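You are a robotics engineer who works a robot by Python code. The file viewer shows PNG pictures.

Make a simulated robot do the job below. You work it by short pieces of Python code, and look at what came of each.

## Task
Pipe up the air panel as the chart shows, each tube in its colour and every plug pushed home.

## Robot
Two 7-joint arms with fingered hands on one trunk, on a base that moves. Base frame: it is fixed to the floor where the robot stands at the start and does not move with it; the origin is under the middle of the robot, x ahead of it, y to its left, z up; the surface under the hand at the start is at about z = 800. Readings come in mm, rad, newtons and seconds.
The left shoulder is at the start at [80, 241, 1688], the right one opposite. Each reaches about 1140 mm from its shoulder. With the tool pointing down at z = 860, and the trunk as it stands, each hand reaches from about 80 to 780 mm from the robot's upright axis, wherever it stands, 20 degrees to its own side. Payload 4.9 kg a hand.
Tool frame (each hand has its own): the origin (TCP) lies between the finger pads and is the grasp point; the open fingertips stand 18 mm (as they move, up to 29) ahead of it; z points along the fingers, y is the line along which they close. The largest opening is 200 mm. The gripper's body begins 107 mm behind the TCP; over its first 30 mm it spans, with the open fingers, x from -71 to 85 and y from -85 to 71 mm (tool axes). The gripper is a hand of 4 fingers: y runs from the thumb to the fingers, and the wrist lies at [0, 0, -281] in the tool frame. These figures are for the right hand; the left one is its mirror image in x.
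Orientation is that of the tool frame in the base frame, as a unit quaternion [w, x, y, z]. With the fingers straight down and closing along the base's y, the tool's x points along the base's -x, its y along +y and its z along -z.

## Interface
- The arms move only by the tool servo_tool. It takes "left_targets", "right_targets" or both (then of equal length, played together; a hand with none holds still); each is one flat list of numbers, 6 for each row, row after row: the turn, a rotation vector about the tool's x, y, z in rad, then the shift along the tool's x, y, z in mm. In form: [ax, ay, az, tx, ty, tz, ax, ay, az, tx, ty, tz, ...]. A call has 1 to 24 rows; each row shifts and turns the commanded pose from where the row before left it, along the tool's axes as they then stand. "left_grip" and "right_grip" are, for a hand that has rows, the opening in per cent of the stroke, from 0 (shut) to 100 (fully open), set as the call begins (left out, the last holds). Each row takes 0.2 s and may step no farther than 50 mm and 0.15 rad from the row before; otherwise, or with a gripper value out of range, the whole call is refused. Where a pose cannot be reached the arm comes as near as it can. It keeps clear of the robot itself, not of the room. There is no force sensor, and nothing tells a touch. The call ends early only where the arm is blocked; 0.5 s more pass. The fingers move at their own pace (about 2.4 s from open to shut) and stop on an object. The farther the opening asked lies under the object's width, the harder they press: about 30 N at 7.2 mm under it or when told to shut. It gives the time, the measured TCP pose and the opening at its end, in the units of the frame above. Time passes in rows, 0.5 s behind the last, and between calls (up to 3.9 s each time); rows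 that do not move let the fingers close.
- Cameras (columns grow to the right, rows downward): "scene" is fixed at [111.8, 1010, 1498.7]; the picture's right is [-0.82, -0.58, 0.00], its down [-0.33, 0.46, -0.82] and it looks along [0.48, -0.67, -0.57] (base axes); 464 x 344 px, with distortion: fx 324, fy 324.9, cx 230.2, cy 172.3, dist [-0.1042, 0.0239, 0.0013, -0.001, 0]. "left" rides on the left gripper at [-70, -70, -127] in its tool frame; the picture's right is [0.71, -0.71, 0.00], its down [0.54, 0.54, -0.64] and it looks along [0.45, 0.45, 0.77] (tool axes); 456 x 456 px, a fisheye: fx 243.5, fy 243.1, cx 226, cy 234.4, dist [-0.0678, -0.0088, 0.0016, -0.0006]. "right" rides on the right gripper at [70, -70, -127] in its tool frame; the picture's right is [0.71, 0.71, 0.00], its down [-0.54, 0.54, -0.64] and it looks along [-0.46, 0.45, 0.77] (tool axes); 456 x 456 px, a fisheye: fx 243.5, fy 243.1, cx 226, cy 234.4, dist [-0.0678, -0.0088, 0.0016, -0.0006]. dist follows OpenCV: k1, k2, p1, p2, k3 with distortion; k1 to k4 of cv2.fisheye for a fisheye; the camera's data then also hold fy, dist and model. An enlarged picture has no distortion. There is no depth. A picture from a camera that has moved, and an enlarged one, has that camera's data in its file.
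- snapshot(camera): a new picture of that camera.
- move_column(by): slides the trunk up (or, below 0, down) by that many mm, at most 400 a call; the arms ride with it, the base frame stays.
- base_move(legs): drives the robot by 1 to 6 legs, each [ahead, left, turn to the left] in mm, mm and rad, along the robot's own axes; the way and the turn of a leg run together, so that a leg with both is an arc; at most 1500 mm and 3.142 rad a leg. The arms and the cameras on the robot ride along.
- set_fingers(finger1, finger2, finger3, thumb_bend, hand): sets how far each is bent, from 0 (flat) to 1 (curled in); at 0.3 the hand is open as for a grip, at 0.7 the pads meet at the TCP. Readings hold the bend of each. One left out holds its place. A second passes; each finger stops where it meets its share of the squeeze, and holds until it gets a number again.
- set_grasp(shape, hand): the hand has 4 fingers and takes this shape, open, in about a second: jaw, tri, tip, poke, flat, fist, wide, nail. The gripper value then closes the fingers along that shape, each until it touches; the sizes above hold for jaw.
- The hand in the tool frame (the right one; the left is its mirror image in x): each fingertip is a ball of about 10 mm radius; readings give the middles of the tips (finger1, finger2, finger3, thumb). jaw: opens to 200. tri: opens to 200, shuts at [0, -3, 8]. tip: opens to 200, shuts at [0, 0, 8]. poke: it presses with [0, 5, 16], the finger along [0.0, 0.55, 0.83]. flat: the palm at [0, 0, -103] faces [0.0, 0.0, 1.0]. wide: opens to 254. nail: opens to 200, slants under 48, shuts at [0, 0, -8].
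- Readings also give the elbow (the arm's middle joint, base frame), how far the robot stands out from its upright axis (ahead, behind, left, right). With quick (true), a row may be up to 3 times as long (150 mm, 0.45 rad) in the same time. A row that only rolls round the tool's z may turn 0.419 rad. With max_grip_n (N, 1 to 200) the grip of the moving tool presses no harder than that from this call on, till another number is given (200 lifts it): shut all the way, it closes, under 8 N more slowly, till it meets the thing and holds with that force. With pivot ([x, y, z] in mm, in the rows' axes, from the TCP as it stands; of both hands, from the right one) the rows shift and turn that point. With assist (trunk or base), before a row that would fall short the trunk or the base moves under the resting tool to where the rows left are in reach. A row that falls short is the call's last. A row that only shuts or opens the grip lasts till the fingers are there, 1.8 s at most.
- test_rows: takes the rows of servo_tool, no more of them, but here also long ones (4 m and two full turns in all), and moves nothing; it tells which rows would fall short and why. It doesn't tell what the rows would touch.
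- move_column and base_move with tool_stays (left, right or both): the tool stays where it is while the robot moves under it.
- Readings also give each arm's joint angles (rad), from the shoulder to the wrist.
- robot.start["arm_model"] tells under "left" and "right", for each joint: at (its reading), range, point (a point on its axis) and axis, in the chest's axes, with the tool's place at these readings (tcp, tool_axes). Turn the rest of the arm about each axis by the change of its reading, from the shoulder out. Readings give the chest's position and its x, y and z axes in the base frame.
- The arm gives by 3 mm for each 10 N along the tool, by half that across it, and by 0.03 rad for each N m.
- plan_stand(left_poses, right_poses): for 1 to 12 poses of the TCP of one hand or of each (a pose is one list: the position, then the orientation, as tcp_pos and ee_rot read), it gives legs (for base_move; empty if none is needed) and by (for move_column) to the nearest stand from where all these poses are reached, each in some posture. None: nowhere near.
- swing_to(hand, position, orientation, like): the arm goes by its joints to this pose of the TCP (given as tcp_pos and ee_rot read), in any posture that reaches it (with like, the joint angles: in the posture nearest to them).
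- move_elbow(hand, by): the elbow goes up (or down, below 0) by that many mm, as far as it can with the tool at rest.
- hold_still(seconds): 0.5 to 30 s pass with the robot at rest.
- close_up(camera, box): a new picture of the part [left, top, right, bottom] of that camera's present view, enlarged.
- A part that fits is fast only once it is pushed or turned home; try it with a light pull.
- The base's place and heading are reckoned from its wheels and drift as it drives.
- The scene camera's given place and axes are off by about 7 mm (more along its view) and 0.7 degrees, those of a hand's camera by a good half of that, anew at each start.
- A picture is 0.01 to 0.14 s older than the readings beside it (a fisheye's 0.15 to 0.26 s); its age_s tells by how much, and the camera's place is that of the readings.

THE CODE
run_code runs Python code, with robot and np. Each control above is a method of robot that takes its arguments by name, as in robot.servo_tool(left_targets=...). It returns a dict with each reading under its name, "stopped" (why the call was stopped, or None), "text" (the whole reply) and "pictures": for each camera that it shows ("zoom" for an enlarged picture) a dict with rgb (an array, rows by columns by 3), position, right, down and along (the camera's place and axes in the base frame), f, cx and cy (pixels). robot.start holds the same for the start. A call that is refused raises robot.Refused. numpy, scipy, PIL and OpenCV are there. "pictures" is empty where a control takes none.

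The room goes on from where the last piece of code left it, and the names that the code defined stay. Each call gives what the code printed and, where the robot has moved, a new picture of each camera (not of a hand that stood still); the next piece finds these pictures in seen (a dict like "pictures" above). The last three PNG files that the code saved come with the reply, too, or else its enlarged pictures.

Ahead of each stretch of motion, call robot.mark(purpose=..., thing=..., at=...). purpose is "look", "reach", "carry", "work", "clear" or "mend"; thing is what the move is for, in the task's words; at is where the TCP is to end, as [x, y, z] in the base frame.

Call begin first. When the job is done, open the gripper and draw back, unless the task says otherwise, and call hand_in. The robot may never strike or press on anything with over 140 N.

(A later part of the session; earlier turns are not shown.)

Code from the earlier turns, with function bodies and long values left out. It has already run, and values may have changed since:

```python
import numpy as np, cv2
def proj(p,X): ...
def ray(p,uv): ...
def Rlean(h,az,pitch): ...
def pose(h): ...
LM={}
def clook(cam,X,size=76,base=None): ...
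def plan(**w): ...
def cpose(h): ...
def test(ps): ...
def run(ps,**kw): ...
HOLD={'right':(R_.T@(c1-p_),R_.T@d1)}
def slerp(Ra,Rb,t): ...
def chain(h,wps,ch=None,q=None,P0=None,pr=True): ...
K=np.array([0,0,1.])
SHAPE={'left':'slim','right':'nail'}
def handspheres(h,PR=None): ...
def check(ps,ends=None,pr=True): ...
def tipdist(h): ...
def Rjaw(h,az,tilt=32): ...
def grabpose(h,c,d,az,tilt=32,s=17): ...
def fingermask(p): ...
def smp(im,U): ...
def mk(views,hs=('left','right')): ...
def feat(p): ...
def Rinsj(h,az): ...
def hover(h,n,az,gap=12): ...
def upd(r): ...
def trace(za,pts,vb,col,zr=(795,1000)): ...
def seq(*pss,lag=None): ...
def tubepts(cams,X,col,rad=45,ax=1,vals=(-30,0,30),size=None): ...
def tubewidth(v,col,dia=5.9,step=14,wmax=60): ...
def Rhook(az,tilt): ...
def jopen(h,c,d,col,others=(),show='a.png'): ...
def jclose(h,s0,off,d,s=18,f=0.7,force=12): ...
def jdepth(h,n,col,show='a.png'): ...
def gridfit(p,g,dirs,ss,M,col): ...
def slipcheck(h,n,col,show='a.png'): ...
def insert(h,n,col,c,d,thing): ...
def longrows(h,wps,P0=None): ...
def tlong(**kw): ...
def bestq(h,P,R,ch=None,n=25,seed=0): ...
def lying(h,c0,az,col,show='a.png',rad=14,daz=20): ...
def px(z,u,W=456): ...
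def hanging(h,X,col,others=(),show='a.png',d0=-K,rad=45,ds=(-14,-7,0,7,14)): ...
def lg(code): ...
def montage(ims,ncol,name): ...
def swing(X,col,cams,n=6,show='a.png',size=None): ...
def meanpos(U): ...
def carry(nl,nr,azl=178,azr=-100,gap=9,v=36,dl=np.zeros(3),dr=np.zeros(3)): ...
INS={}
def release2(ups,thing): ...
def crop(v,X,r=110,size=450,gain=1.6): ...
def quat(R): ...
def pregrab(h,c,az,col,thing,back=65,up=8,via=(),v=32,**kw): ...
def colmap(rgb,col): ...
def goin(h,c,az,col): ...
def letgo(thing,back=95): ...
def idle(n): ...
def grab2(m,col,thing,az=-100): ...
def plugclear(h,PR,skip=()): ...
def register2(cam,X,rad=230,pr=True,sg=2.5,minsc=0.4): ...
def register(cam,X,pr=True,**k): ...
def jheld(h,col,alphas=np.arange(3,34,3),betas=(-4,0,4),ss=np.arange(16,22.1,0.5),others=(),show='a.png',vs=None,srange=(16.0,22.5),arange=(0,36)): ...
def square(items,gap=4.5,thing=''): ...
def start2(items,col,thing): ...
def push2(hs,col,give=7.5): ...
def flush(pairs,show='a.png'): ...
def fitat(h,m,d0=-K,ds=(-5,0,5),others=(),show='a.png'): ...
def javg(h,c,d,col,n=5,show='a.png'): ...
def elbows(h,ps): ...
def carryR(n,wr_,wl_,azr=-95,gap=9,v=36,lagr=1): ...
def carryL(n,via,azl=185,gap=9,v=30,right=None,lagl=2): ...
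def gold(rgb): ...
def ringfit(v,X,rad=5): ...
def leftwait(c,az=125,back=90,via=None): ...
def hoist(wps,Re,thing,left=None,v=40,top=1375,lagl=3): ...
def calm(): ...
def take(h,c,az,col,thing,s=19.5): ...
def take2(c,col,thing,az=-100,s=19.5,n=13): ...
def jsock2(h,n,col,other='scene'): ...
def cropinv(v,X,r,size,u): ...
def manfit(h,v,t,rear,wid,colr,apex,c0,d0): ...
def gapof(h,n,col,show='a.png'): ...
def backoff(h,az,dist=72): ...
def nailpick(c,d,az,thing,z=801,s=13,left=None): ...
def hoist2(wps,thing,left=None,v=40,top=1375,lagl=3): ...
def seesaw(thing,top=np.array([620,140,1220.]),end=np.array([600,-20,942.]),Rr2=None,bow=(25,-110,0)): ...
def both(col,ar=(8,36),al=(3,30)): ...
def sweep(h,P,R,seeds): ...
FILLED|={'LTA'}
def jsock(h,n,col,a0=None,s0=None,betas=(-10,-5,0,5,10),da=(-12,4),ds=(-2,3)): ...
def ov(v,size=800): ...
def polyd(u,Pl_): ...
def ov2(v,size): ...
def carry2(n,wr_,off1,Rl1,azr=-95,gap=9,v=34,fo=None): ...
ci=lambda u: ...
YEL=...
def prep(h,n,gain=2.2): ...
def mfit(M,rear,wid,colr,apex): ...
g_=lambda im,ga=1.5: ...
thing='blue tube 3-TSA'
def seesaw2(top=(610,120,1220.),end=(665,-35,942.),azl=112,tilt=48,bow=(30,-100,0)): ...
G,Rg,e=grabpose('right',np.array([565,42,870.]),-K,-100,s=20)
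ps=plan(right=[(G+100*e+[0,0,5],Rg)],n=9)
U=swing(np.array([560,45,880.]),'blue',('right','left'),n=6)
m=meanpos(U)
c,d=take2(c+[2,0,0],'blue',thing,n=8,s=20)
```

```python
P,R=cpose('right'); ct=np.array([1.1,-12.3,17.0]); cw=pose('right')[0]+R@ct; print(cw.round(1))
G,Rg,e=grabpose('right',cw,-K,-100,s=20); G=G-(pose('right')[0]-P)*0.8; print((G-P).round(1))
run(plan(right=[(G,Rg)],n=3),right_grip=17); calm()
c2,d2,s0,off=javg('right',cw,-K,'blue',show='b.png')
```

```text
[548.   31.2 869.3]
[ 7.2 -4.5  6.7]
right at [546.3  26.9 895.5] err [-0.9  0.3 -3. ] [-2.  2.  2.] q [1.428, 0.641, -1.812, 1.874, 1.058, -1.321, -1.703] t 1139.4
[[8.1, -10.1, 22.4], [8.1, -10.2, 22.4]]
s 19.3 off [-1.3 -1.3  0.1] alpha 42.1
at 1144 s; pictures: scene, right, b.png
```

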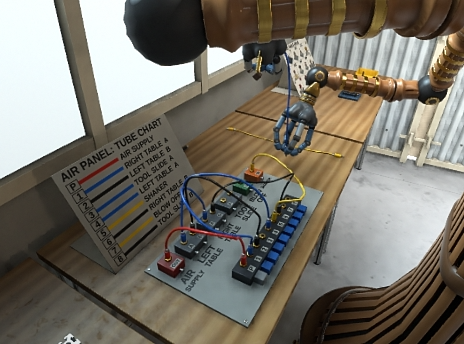

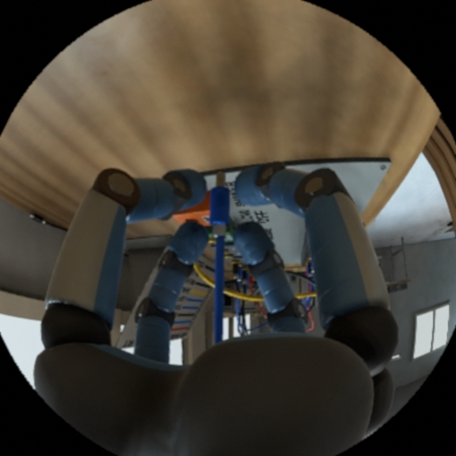

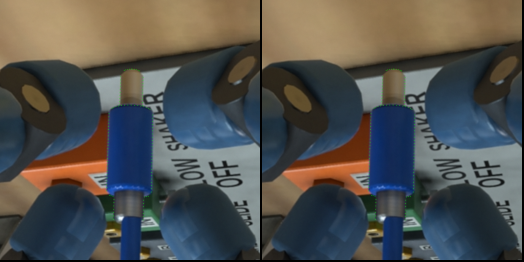

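```python
jclose('right',s0,off,d2,s=19.5); both('blue')
vp=clook('scene',np.array([490,370,900.]),170); v2=clook('left',np.array([500,330,910.]),200)
montage([cv2.resize(vp['rgb'],None,fx=2,fy=2,interpolation=cv2.INTER_CUBIC),robot.snapshot(camera='left')['pictures']['left']['rgb']],2,'c.png')
```

```text
right at [549.2  26.6 895.7] err [ 0.7  0.2 -2.9] [-2.  2.  2.] q [1.422, 0.642, -1.806, 1.871, 1.061, -1.321, -1.705] t 1144.2
right at [549.1  26.8 895.8] err [ 0.6  0.4 -2.8] [-2.  2.  2.] q [1.422, 0.642, -1.806, 1.871, 1.061, -1.321, -1.705] t 1145.3
[[15.6, -0.2, 8.8], [-0.6, 15.5, 8.0], [-14.9, -0.9, 7.8], [0.7, -13.3, 8.5]] 11.6
[(1546, 29, 20.9), (1541, 28, 21.0), (1534, 28, 21.0), (1525, 28, 21.0), (1220, 29, 20.8), (1159, 8, 18.7), (1065, 11, 17.0)]
right plug [549.3  32.6 867.2] (110.0, -86.1) 1546 | tool [ 7.3 -6.8 26.6] [ 0.36 -0.32  0.88] alpha 28.7 toward -41 | s 21.3 xy [-0.4 -0.1]
[(1717, 16, 20.4), (1714, 17, 20.4), (1712, 16, 20.5), (1709, 16, 20.4), (1617, 17, 20.4), (1614, 17, 20.4), (1554, 17, 20.5)]
left plug [ 612.8  110.1 1199.8] (-66.4, -58.4) 1717 | tool [-5.3 -4.8 24.2] [-0.19 -0.21  0.96] alpha 16.5 toward -132 | s 16.9 xy [-2.1 -1.3]
at 1145 s; pictures: scene, right, a.png, c.png
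```

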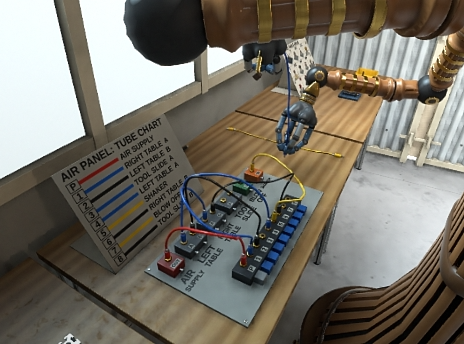

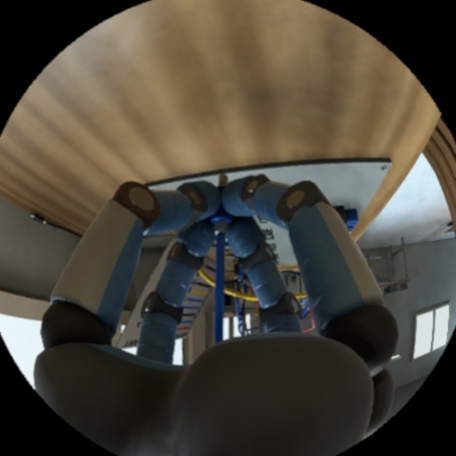

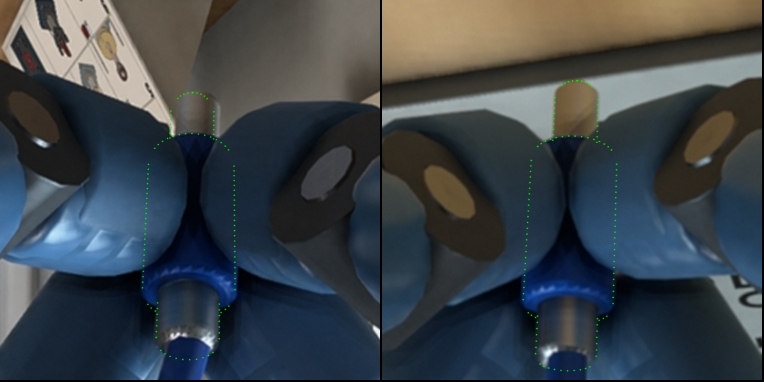

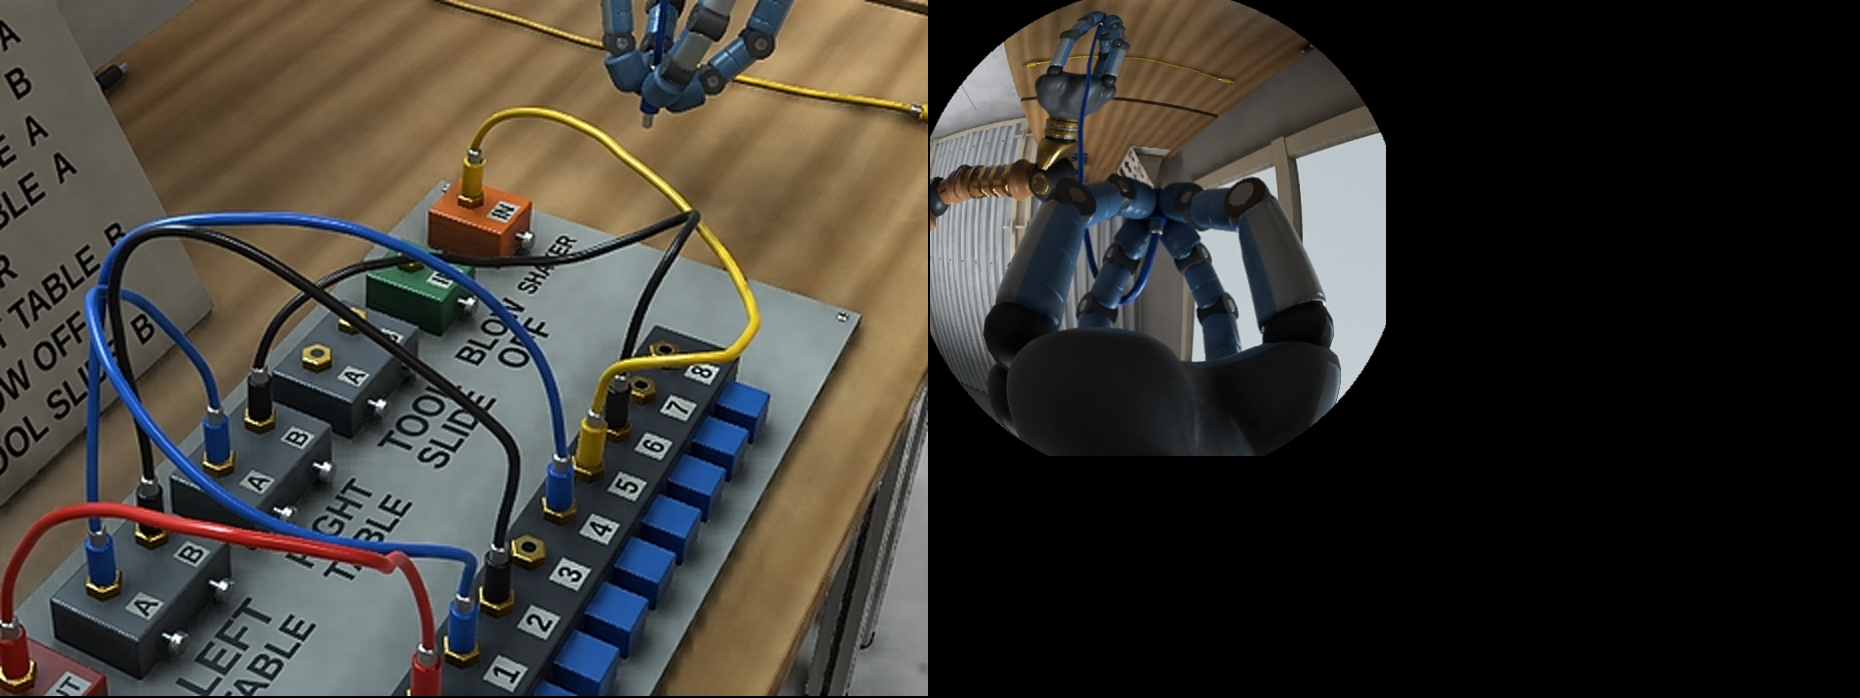

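```python
v2=clook('right',np.array([500,330,930.]),140)
montage([cv2.resize(g_(v2['rgb'],1.2),(912,912),interpolation=cv2.INTER_CUBIC)],1,'a.png')
```

```text
at 1145 s; pictures: a.png
```

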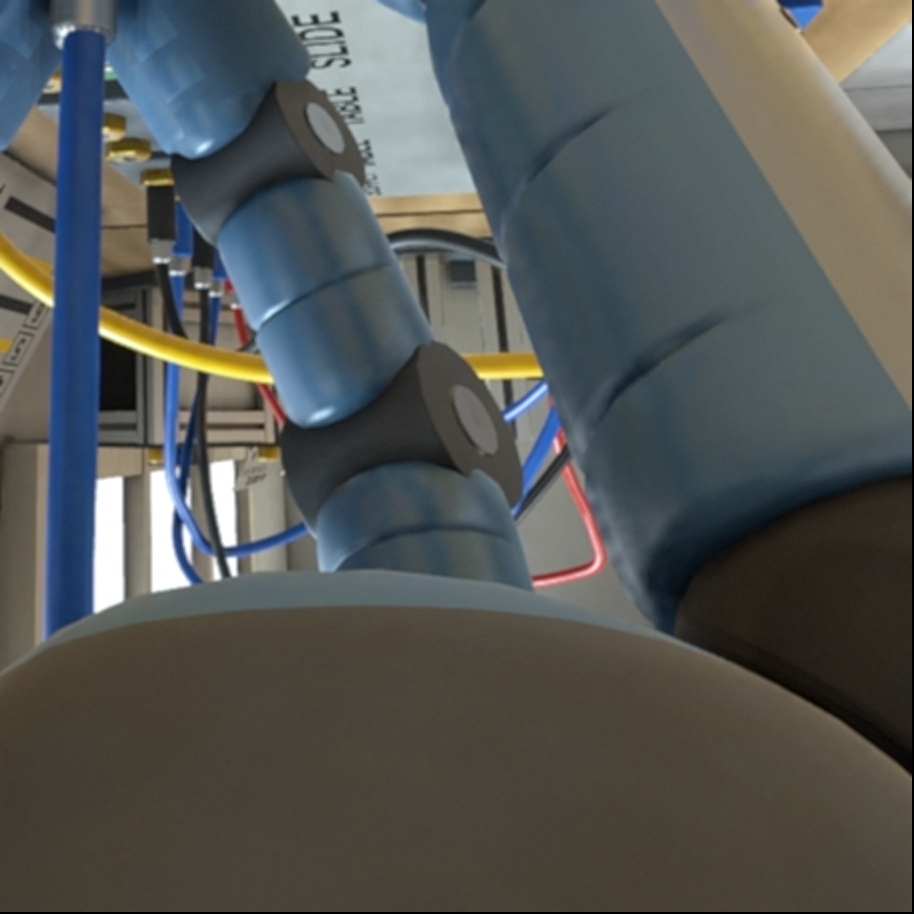

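```python
def oldview(h,P,R,X,size):
    p_,R_=pose(h); T=R@R_.T; v=dict(clook(h,p_+T.T@(np.array(X,float)-P),size))
    v['position']=np.array(P)+T@(np.array(v['position'])-p_)
    for k_ in('right','down','along'): v[k_]=T@np.array(v[k_])
    return v
vA=oldview('right',np.array([665.5,-31.6,938.4]),Rjaw('right',-100,28),(500,320,910),130)
vB=oldview('right',np.array([690.3,6.2,1371.5]),Rlean('right',85,-62),(510,330,900),90)
print(proj(vA,LM['RTB']+34.5*K)*696/456,proj(vB,LM['RTB']+34.5*K)*2,proj(vB,LM['TSA'])*2)
pA=np.array([(73,290),(85,325),(120,348),(160,338),(200,305),(240,268),(290,245),(335,245)],float)*456/696
pB=np.array([(375,440),(350,400),(320,385),(290,405),(272,470),(280,535),(305,575)],float)/2
sp=np.array([(265,340),(290,298),(340,270),(400,258),(480,262),(560,260),(620,240),(670,222),(694,216),(690,235),(660,280),(637,325)],float)/2
def epi(v1,sp,others,zr=(845,1100),th=6):
    for u in sp:
        w=ray(v1,u); o=v1['position']; T=np.arange(650,1250,1.0); X=o+T[:,None]*w; res=[]
        for v2_,rp in others:
            dd=np.array([polyd(proj(v2_,x),rp) for x in X]); dd[(X[:,2]<zr[0])|(X[:,2]>zr[1])]=99
            res.append([X[i].round().astype(int).tolist() for i in range(1,len(T)-1) if dd[i]<=dd[i-1] and dd[i]<dd[i+1] and dd[i]<th])
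        print(res)
epi(vp,sp,[(vA,pA),(vB,pB)])
```

```text
[ 78.54149101 289.11827857] [822.58114023 594.52126878] [765.36819963 705.74948489]
[[[574, 438, 910], [590, 418, 890]], []]
[[[586, 400, 910], [589, 396, 906]], []]
[[[566, 380, 926]], []]
[[[547, 348, 924]], []]
[[[522, 303, 905]], []]
[[[491, 261, 895]], []]
[[], []]
[[], [[415, 287, 968], [437, 233, 929]]]
[[], [[416, 251, 952]]]
[[], [[413, 261, 946], [415, 255, 942]]]
[[], [[409, 305, 943], [431, 250, 900]]]
[[], [[413, 318, 919]]]
at 1145 s; pictures: 4485_zoom.png, 4487_zoom.png
```

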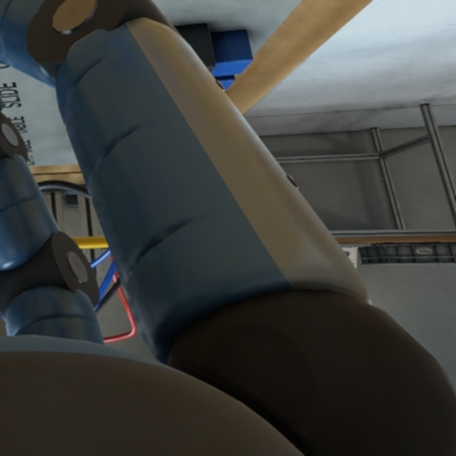

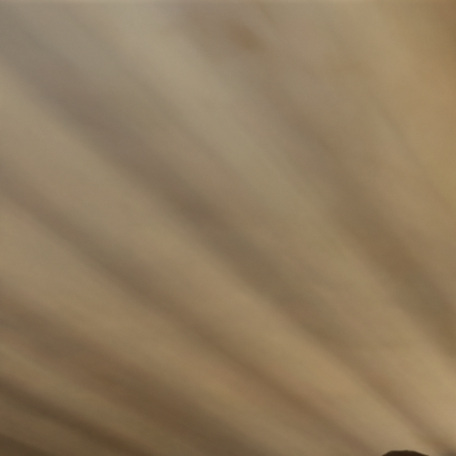

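```python
BK6=np.array([(588,428,879),(585,412,912),(566,380,926),(547,348,924),(522,303,905),(491,261,895),(462,238,905),(437,233,929),(416,251,952),(410,290,955),(411,315,925),(420,315,879)],float)
def oldfull(h,P,R):
    p_,R_=pose(h); T=R@R_.T; v=dict(robot.snapshot(camera=h)['pictures'][h]); v['position']=np.array(P)+T@(np.array(v['position'])-p_)
    for k_ in('right','down','along'): v[k_]=T@np.array(v[k_])
    return v
vC=oldfull('left',np.array([503,397.6,1111.3]),Rjaw('left',130,16)); print(proj(vC,LM['4']+34*K),proj(vC,LM['3']),proj(vC,LM['2']+34*K))
b4=np.array([(177,62),(176,72),(190,80),(220,88),(280,103),(340,117),(380,120),(392,110)],float); k2=np.array([(203,23),(225,22),(255,27),(290,40),(330,57),(360,80),(385,102)],float)
print('blue4'); epi(vp,np.array([(560,420),(548,370),(520,320),(470,272),(400,238),(300,218),(200,220),(130,240)],float)/2,[(vC,b4)],th=4)
print('black2'); epi(vp,np.array([(510,500),(512,460),(490,420),(430,370),(350,315),(270,262),(200,235),(150,232)],float)/2,[(vC,k2)],th=4)
montage([vp['rgb']],1,'a.png')
```

```text
[171.53058806  64.21007717] [189.78648107  40.6770493 ] [202.38131988  23.73177315]
blue4
[[]]
[[[421, 403, 940]]]
[[[431, 418, 977]]]
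[[[452, 433, 1006]]]
[[[480, 453, 1025]]]
[[[518, 480, 1037]]]
[[[552, 513, 1040]]]
[[[578, 532, 1029]]]
black2
[[]]
[[]]
[[[411, 477, 965]]]
[[[433, 496, 996]]]
[[[466, 512, 1023]]]
[[[499, 527, 1047]]]
[[[531, 537, 1054]]]
[[]]
at 1145 s; pictures: a.png
```

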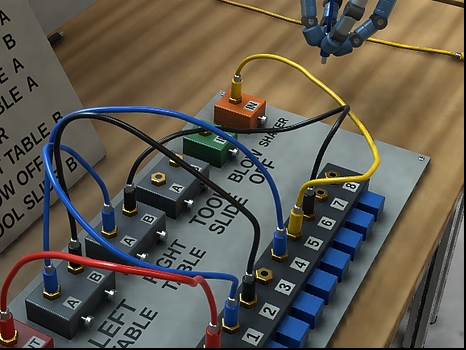

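```python
B4=np.array([(413,391,879),(416,396,910),(421,403,940),(431,418,977),(452,433,1006),(480,453,1025),(518,480,1037),(552,513,1040),(578,532,1029)],float)
BK2=np.array([(406,467,879),(404,468,935),(411,477,965),(433,496,996),(466,512,1023),(499,527,1047),(531,537,1054)],float)
def dens(T,step=6):
    return np.vstack([np.linspace(a,b,max(2,int(np.linalg.norm(b-a)/step)+1))[:-1] for a,b in zip(T[:-1],T[1:])]+[T[-1:]])
def tubeclear(h,ps,T):
    Q=dens(T); out=[]
    for P_,R_ in zip(*ps[h]):
        S=handspheres(h,(P_,R_)); D=np.linalg.norm(S[:,None,:3]-Q[None],axis=-1)-S[:,None,3]-3; out.append(int(D.min()))
    return out
for a in(-80,-70,-60,-50,-40):
    H=hover('right','TSA',a,-13); print(a,plugclear('right',H),tubeclear('right',{'right':([H[0]],[H[1]])},BK6))
ps,Hr,ok=carry2('TSA',[(580,65,1000),(618,220,1005),(22,-22,62),(18,-18,12)],(-20,95,298),Rjaw('left',100,45),azr=-60)
print(tubeclear('right',ps,BK6),tubeclear('right',ps,YEL))
```

```text
-80 36.3 [-9]
-70 34.7 [-11]
-60 33.4 [-11]
-50 32.5 [-7]
-40 30.1 [-1]
16 every row is in reach
row, L-R, L-tube, R-tube, chord
0 190 | 1 184 | 2 179 | 3 173 | 4 169 | 5 165 | 6 162 | 7 159 | 8 157 | 9 156 | 10 154 | 11 152 | 12 151 | 13 151 | 14 153 | 15 156 | 16 160
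[340, 334, 330, 325, 321, 317, 313, 310, 307, 305, 303, 302, 302, 303, 305, 308, 313]
(array([ 1.41,  1.34, -1.65,  2.01,  1.94, -1.08, -1.73]), array([ 177.,  852., 1387.])) [ 575.  456. 1192.]
[188, 193, 199, 203, 200, 190, 177, 164, 148, 131, 107, 79, 56, 40, 23, 7, -8] [118, 115, 109, 106, 99, 84, 68, 57, 57, 64, 72, 80, 90, 92, 83, 84, 85]
at 1145 s; pictures: scene
```

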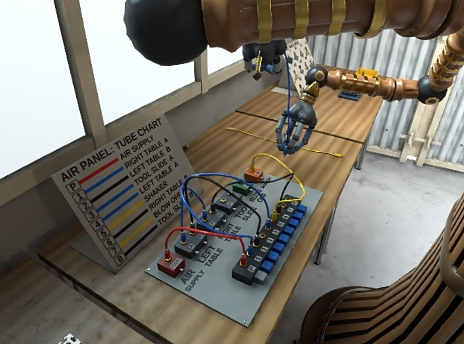

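```python
ps,Hr,ok=carry2('TSA',[(580,65,1000),(618,220,1005),(22,-20,62),(18,-15,12)],(-20,95,298),Rjaw('left',100,45),azr=-48)
print(tubeclear('right',ps,BK6),tubeclear('right',ps,YEL),elbows('right',ps)); assert ok
robot.mark(purpose='carry',thing=thing,at=Hr.tolist()); run(ps)
c,d=jsock2('right','TSA','blue')
```

```text
16 every row is in reach
row, L-R, L-tube, R-tube, chord
0 190 | 1 184 | 2 178 | 3 172 | 4 167 | 5 163 | 6 160 | 7 157 | 8 154 | 9 153 | 10 150 | 11 148 | 12 147 | 13 146 | 14 148 | 15 151 | 16 155
[340, 334, 330, 325, 321, 317, 313, 310, 307, 305, 303, 302, 302, 303, 305, 308, 313]
(array([ 1.41,  1.34, -1.65,  2.01,  1.94, -1.08, -1.73]), array([ 177.,  852., 1387.])) [ 576.  457. 1192.]
[188, 193, 199, 203, 200, 190, 178, 164, 149, 132, 108, 81, 58, 41, 26, 11, -3] [118, 115, 109, 106, 100, 85, 69, 58, 58, 67, 76, 86, 98, 102, 92, 94, 98] (array([ 0.14,  0.9 , -1.39,  1.13,  1.39, -1.31, -2.22]), array([ 427.,  -62., 1222.]))
right at [592.4 361.6 891.7] err [-3.3 -0.1 -2.7] [-2.  0.  5.] q [0.164, 0.895, -1.401, 1.175, 1.374, -1.312, -2.204] t 1149.8
left at [ 572.1  458.7 1191.5] err [-3.6  2.  -0.9] [-2. -2.  0.] q [1.428, 1.337, -1.635, 2.039, 1.93, -1.084, -1.71] t 1149.8
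reg right [1.1 0.6 0.4] sd [0.6 0.4 0.8] [('TSB', 0.86, 0.0), ('BLOW', 0.82, 0.0)]
[(1295, 21, 21.5), (1289, 21, 21.5), (1247, 21, 21.3), (1141, 28, 21.8), (1027, 20, 21.6), (947, 28, 21.6), (846, 27, 23.8)]
right plug [589.4 367.  863.2] (120.5, -82.5) 1295 | tool [ 5.7 -5.8 28. ] [ 0.26 -0.25  0.93] alpha 21.0 toward -44 | s 21.5 xy [ 0.2 -0.4]
tip-hole [-6.   2.9  5.6] (120.5, -82.5)
at 1150 s; pictures: scene, right, left, a.png
```

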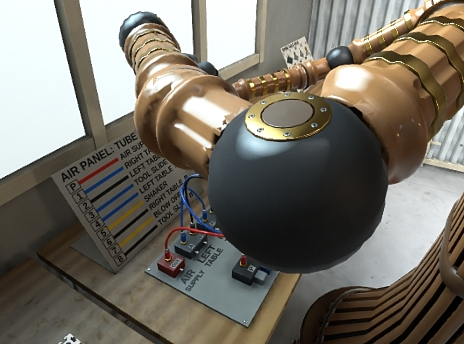

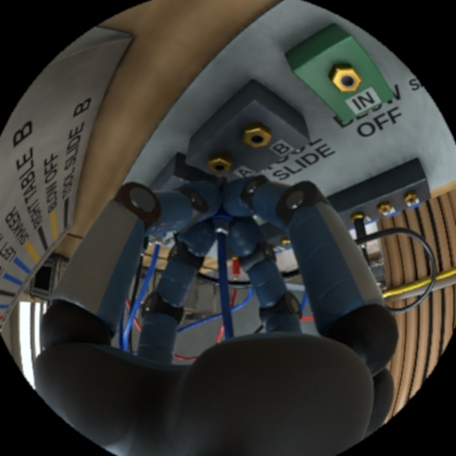

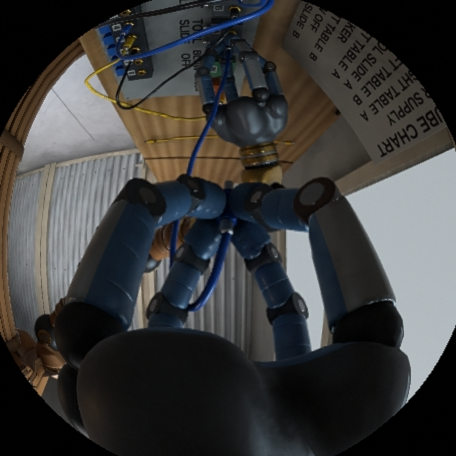

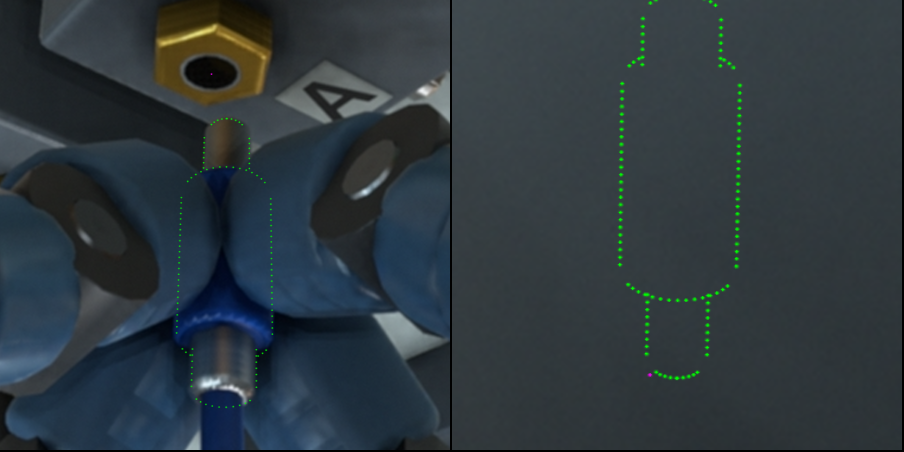

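```python
square([('right','TSA',c,d)],gap=6.5)
c,d=jsock2('right','TSA','blue',other='left')
```

```text
right at [596.  364.8 892.4] err [-2.8  1.2 -3.6] [ 1. -1.  4.] q [0.126, 0.937, -1.44, 1.203, 1.29, -1.333, -2.089] t 1151.4
reg right [ 1.2  1.4 -0.8] sd [0.4 0.3 0.5] [('3', 0.57, 0.7), ('8', 0.5, 0.2), ('TSA', 0.7, 0.0), ('TSB', 0.97, 0.0), ('BLOW', 0.75, 0.1)]
[(1478, 21, 21.9), (1399, 21, 21.6), (1355, 22, 21.5), (1351, 18, 23.2), (1252, 21, 21.6), (1173, 21, 23.5), (1171, 21, 23.5)]
right plug [594.1 367.7 862.7] (109.3, -89.4) 1478 | tool [ 5.7 -5.7 28.5] [ 0.25 -0.25  0.94] alpha 20.5 toward -45 | s 21.9 xy [ 0.2 -0.3]
tip-hole [-0.5  1.4  6.2] (109.3, -89.4)
at 1151 s; pictures: scene, right, a.png
```

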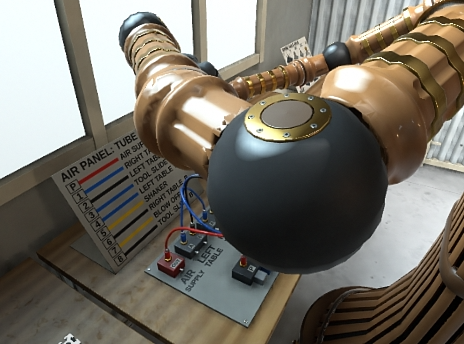

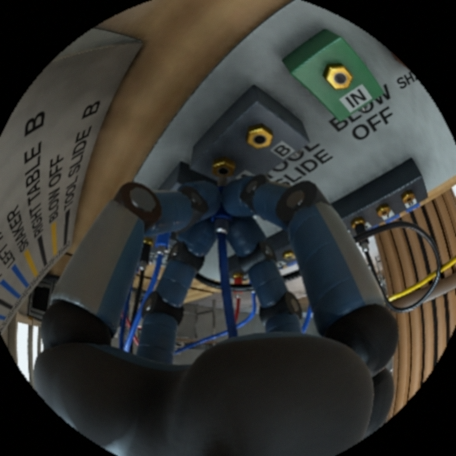

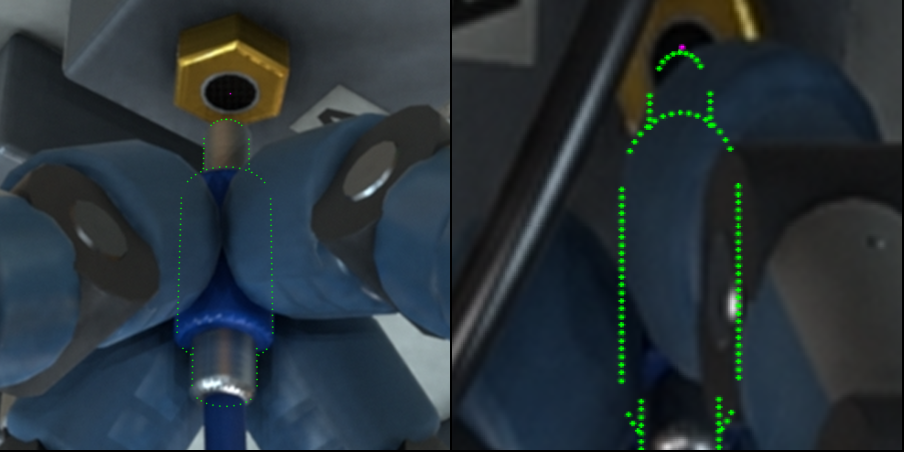

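```python
ok=start2([('right','TSA',c+[-0.2,-0.2,0],d)],'blue',thing)
if ok: push2(('right',),'blue',give=8)
```

```text
right at [596.8 365.2 881.5] err [-2.6  2.3 -2.3] [2. 0. 2.] q [0.112, 0.939, -1.457, 1.168, 1.297, -1.311, -2.101] t 1152.4
right no-slip tip-hole [ 0.9  1.  -4.9] slip 0.5 give 1.3
right at [597.1 363.1 871.8] err [-2.3  0.2  3. ] [ 5. -3.  4.] q [0.106, 0.929, -1.456, 1.148, 1.29, -1.299, -2.117] t 1154.1
right gap if no slip -2.1 give 6.6
at 1154 s; pictures: scene, right, b.png, a.png
```

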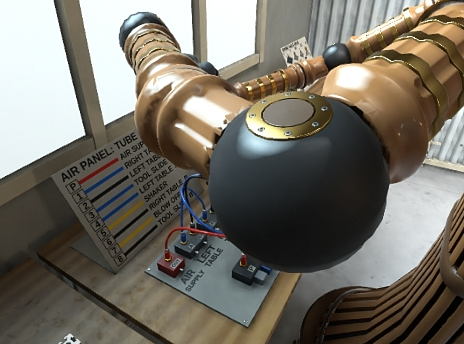

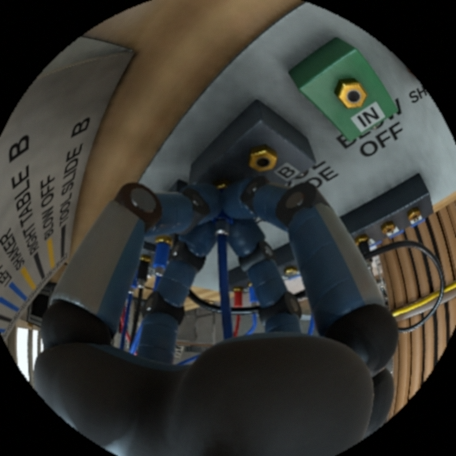

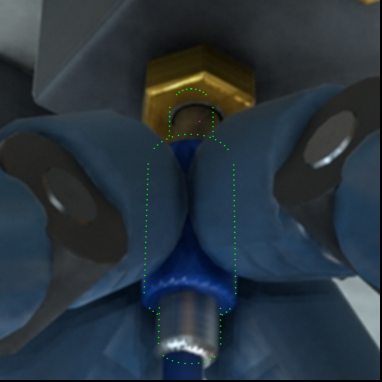

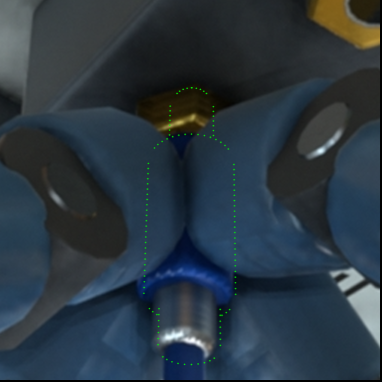

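```python
release2({'right':INS['right'][-1]+1.5},thing)
flush([('right','TSA'),('right','RTB'),('right','6')])
```

```text
right at [597.3 363.9 872.1] err [-2.1  1.  -4.8] [-0. -0.  5.] q [0.108, 0.929, -1.456, 1.155, 1.285, -1.302, -2.11] t 1155.0
right at [596.5 364.5 873.8] err [-2.9  1.6 -3.1] [ 1. -2.  4.] q [0.11, 0.929, -1.456, 1.159, 1.286, -1.304, -2.11] t 1156.2
at 1156 s; pictures: scene, right, a.png
```

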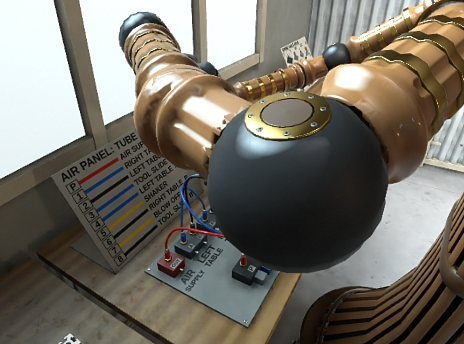

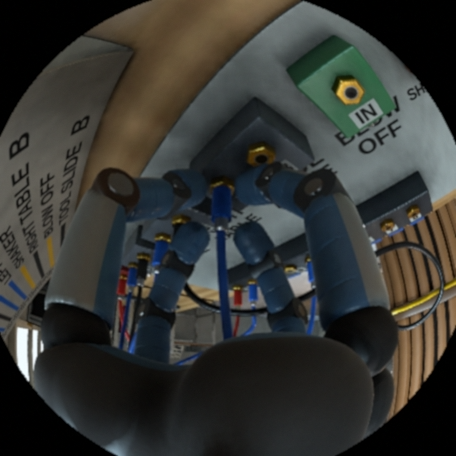

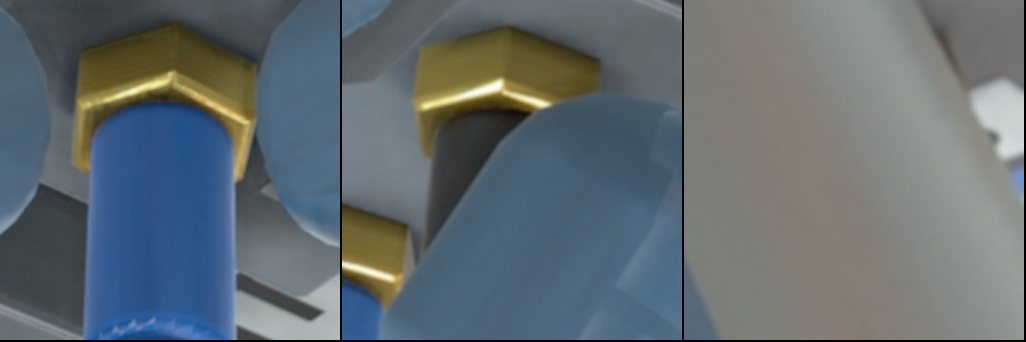

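```python
FILLED.add('TSA'); print(HOLD['left'])
for a in(175,185,195,205):
    H=hover('left','3',a,-13); one={'left':([H[0]],[H[1]])}; print(a,plugclear('left',H),tubeclear('left',one,B4),tubeclear('left',one,BK2))
Hl,RHl=hover('left','3',192,9)
WL=[(np.array([490,445,1140.]),Rjaw('left',135,14)),(np.array([405,442,1075.]),Rjaw('left',178,-8)),(np.array([388,441,990.]),Rjaw('left',190,2)),(Hl+[-13,9,35],RHl),(Hl,RHl)]
q=chain('left',WL); ps=plan(left=WL,v=30); print(len(ps['left'][0])-1,test(ps)); print(tubeclear('left',ps,B4),tubeclear('left',ps,BK2))
```

```text
(array([-5.287651  , -4.83208012, 24.19848322]), array([-0.18884383, -0.21169631,  0.95891745]))
175 2.6 [-5] [-6]
185 5.6 [0] [-9]
195 2.0 [5] [-11]
205 -0.3 [3] [-8]
left [ 490.  445. 1140.] q [ 1.27  1.57 -1.81  2.41  1.3  -1.19 -0.39] worst 0.0 marg 0.16 elbow [ 241.  849. 1484.] wrist [ 442.  493. 1412.]
left [ 405.  442. 1075.] q [ 1.13  1.48 -1.92  2.37  1.38 -1.44  0.45] worst 0.0 marg 0.15 elbow [ 295.  819. 1436.] wrist [ 444.  441. 1353.]
left [388. 441. 990.] q [ 1.19  1.35 -2.16  2.42  0.94 -1.37  0.75] worst 0.0 marg 0.14 elbow [ 260.  823. 1373.] wrist [ 378.  439. 1271.]
left [397. 439. 926.] q [ 1.24  1.23 -2.39  2.41  0.43 -1.36  0.91] worst 0.0 marg 0.14 elbow [ 231.  814. 1315.] wrist [ 318.  426. 1196.]
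left [410. 430. 891.] q [ 1.21  1.18 -2.41  2.31  0.4  -1.33  0.9 ] worst 0.0 marg 0.16 elbow [ 238.  800. 1292.] wrist [ 331.  417. 1161.]
22 every row is in reach
[132, 130, 124, 116, 108, 101, 95, 91, 86, 83, 81, 77, 72, 69, 65, 58, 43, 28, 11, 0, -10, -6, 0] [126, 126, 123, 114, 108, 104, 100, 97, 93, 91, 90, 90, 89, 84, 76, 68, 52, 31, 14, -4, -14, -11, -11]
at 1156 s; pictures: scene
```

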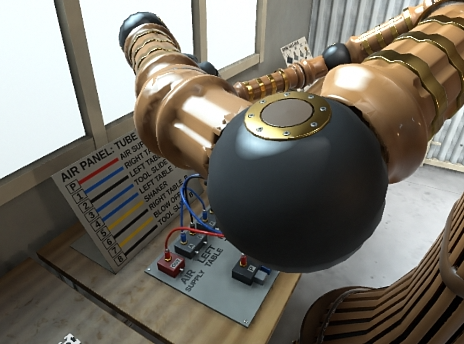

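```python
P,R=cpose('right'); Rb=Rlean('right',187,0)
WR=backoff('right',-48)+[(np.array([648,235,985.]),slerp(R,Rb,0.1)),(np.array([600,80,1015.]),slerp(R,Rb,0.4)),(np.array([500,-110,1000.]),slerp(R,Rb,0.78)),(np.array([430,-215,985.]),Rb)]
Hl,RHl=hover('left','3',188,9)
WL=[(np.array([490,445,1140.]),Rjaw('left',135,14)),(np.array([405,440,1075.]),Rjaw('left',178,-8)),(np.array([388,436,975.]),Rjaw('left',188,6))]
pr_=plan(right=WR,v=42,wr=0.148); pl_=plan(left=WL,v=32); print(len(pr_['right'][0]),len(pl_['left'][0]))
ps=seq(pr_,pl_,lag=[0,min(5,25-len(pl_['left'][0]))]); t=test(ps); print(len(ps['right'][0])-1,t); check(ps); print(tubeclear('right',ps,YEL),tubeclear('left',ps,B4),tubeclear('left',ps,BK2))
```

```text
19 19
23 every row is in reach
row, L-R, L-tube, R-tube, chord
0 139 | 1 132 | 2 152 | 3 177 | 4 182 | 5 196 | 6 224 | 7 256 | 8 289 | 9 313 | 10 333 | 11 352 | 12 372 | 13 396 | 14 423 | 15 450 | 16 479 | 17 503 | 18 516 | 19 518 | 20 519 | 21 516 | 22 514 | 23 513
[102, 101, 85, 73, 71, 72, 66, 67, 75, 94, 119, 148, 181, 214, 244, 273, 303, 328, 341, 341, 341, 341, 341, 341] [132, 132, 132, 132, 132, 132, 130, 123, 115, 107, 100, 94, 89, 85, 83, 79, 75, 71, 67, 62, 48, 32, 18, 11] [126, 126, 126, 126, 126, 126, 126, 122, 113, 107, 103, 100, 96, 92, 91, 91, 91, 87, 81, 72, 60, 39, 22, 13]
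at 1156 s; pictures: scene
```

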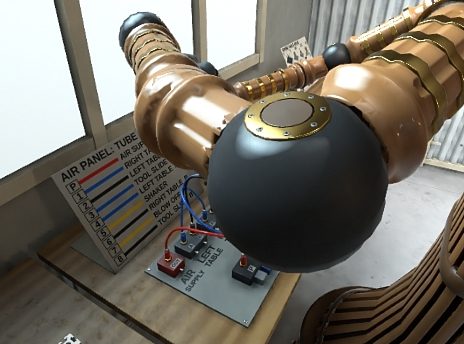

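```python
robot.mark(purpose='carry',thing=thing,at=Hl.tolist()); run(ps)
va=robot.close_up(camera='left',box=[80,100,380,400])['pictures']['zoom']
montage([cv2.resize(g_(va['rgb'],1.3),(800,800),interpolation=cv2.INTER_CUBIC)],1,'a.png')
```

```text
right at [ 431.8 -214.7  981.9] err [ 1.8  0.3 -3.1] [4. 4. 6.] q [1.644, 1.065, -1.906, 2.222, 0.977, -1.635, -1.052] t 1161.9
left at [387.5 437.  975.7] err [-0.5  1.   0.7] [-6.  1.  0.] q [1.187, 1.374, -2.234, 2.454, 0.808, -1.332, 0.796] t 1161.9
at 1162 s; pictures: scene, right, left, a.png
```

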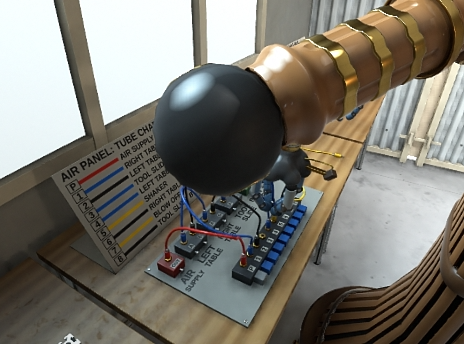

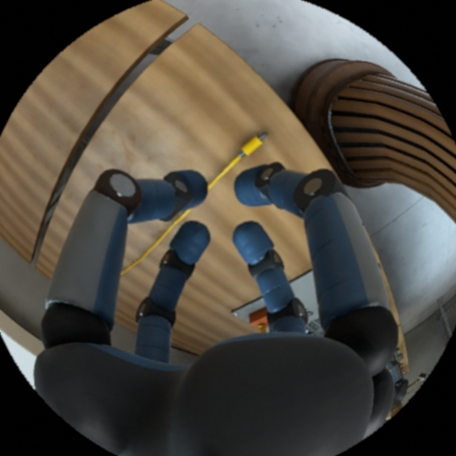

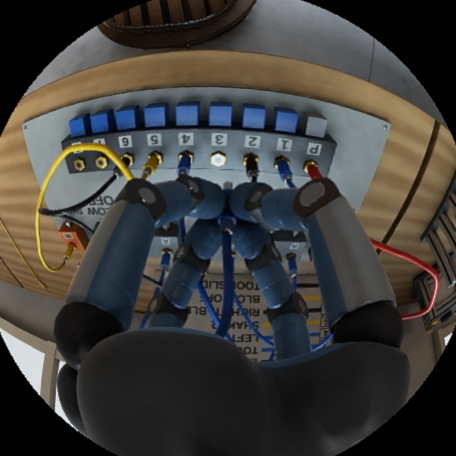

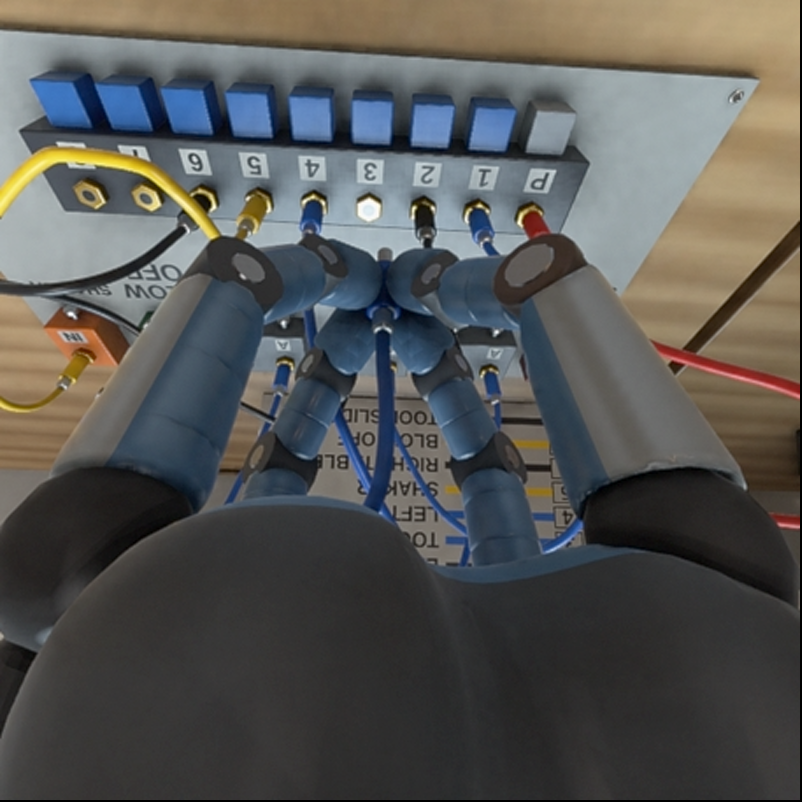

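```python
upd(robot.set_grasp(shape='nail',hand='right')); SHAPE['right']='nail'
Rl=cpose('left')[1]
pl_=plan(left=[(Hl+[-7,3,55],slerp(Rl,RHl,0.6)),(Hl+[-3,1,22],RHl),(Hl,RHl)],n=9); pr_=plan(right=[(np.array([418,-232,905.]),Rb)],n=8)
ps=seq(pl_,pr_); t=test(ps); print(t); assert t.startswith('every')
run(ps,right_grip=13)
c,d=jsock2('left','3','blue')
va=robot.close_up(camera='left',box=[80,100,380,400])['pictures']['zoom']
montage([cv2.resize(g_(va['rgb'],1.3),(800,800),interpolation=cv2.INTER_CUBIC)],1,'c.png')
```

```text
every row is in reach
left at [407.9 429.7 890.6] err [-1.7  0.1 -0.9] [-5.  0.  0.] q [1.206, 1.218, -2.426, 2.328, 0.394, -1.276, 0.857] t 1165.2
right at [ 419.8 -232.5  901.4] err [ 1.8 -0.5 -3.6] [4. 4. 6.] q [1.705, 1.03, -2.051, 2.108, 0.871, -1.492, -1.133] t 1165.2
reg left [1.8 0.2 0.1] sd [0.7 0.2 0.7] [('3', 0.5, 0.0), ('7', 0.74, 0.2), ('8', 0.63, 0.3)]
[(1795, 12, 21.3), (1786, 12, 21.4), (1786, 12, 21.3), (1785, 12, 21.3), (1781, 12, 21.2), (1775, 12, 21.2), (1485, 11, 22.0)]
left plug [408.7 429.4 863.6] (7.7, -85.7) 1795 | tool [-4.  -4.3 25.1] [-0.13 -0.16  0.98] alpha 12.1 toward -129 | s 17.5 xy [-1.7 -1.5]
tip-hole [-1.9  0.5  6.4] (7.7, -85.7)
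at 1166 s; pictures: scene, right, left, a.png, c.png
```

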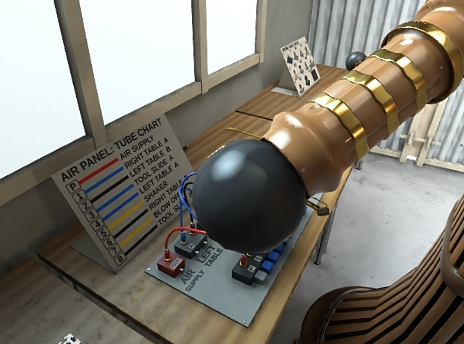

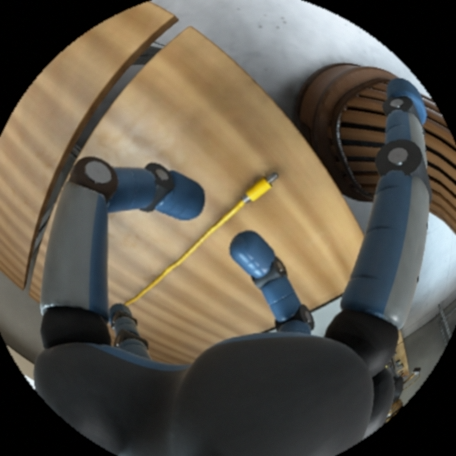

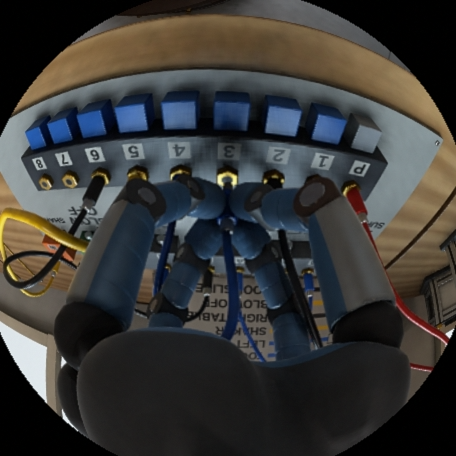

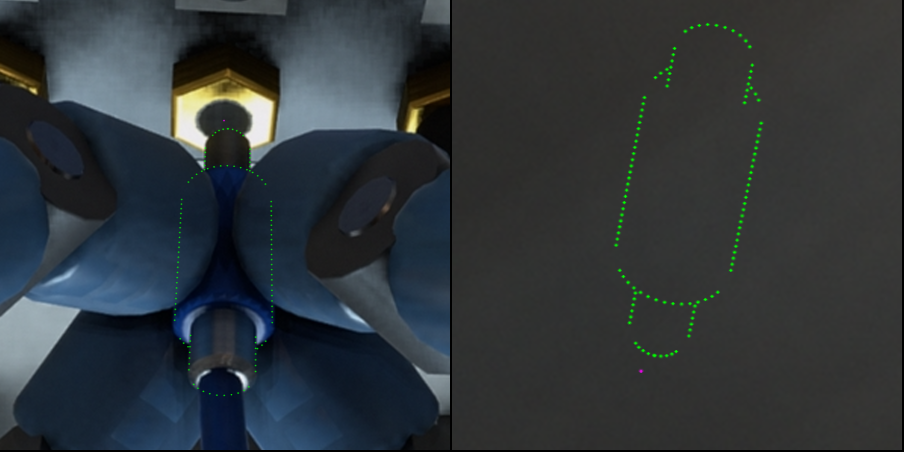

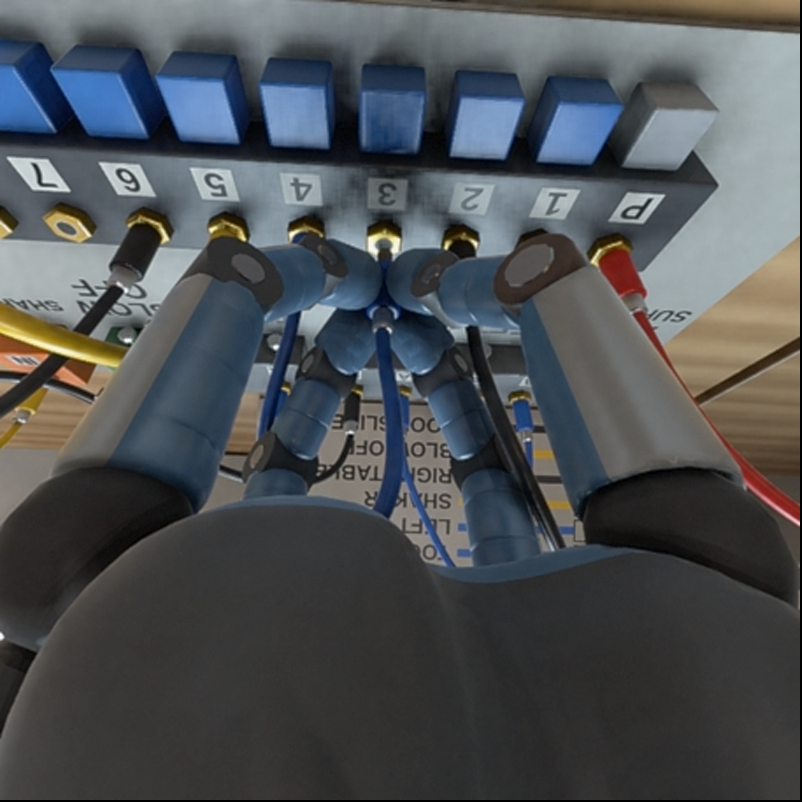

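```python
ok=start2([('left','3',c,d)],'blue',thing)
if ok: push2(('left',),'blue',give=8)
```

```text
left at [413.9 429.7 879.5] err [-0.6  0.2  0.5] [-5.  2. -3.] q [1.173, 1.23, -2.391, 2.269, 0.518, -1.227, 0.815] t 1167.4
left no-slip tip-hole [ 2.  -0.6 -5.2] slip 0.5 give 1.4
left at [412.4 429.9 868.1] err [-2.1  0.4  4.1] [-5.  2. -3.] q [1.173, 1.216, -2.405, 2.246, 0.503, -1.215, 0.813] t 1169.3
left gap if no slip -2.4 give 5.0
at 1169 s; pictures: scene, right, left, b.png, a.png
```

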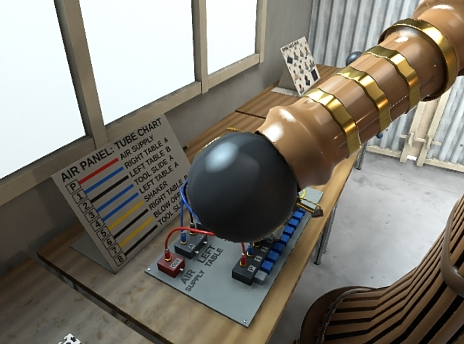

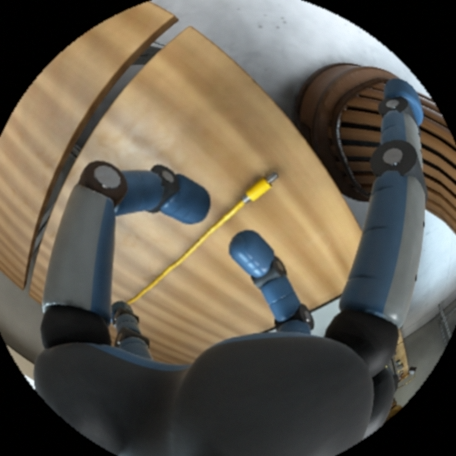

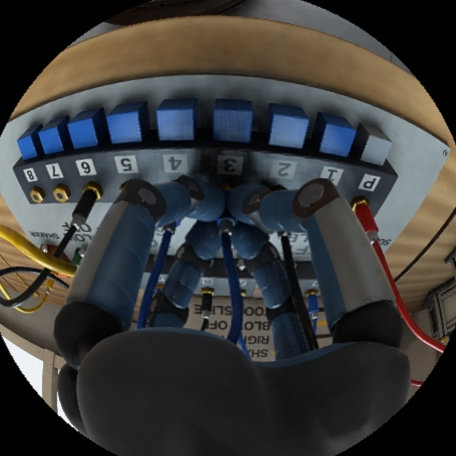

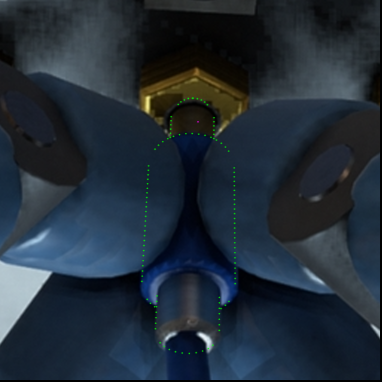

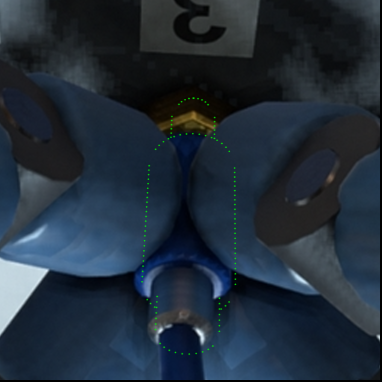

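```python
release2({'left':INS['left'][-1]+0.5},thing)
flush([('left','3'),('left','6'),('left','P')])
```

```text
left at [412.5 429.9 868.6] err [-2.   0.4 -0.9] [-5.  2. -3.] q [1.173, 1.216, -2.403, 2.25, 0.506, -1.218, 0.813] t 1169.9
left at [412.8 429.7 869.4] err [-1.7  0.2 -0.1] [-7.  1. -3.] q [1.173, 1.215, -2.403, 2.248, 0.503, -1.218, 0.813] t 1171.2
at 1171 s; pictures: scene, left, a.png
```

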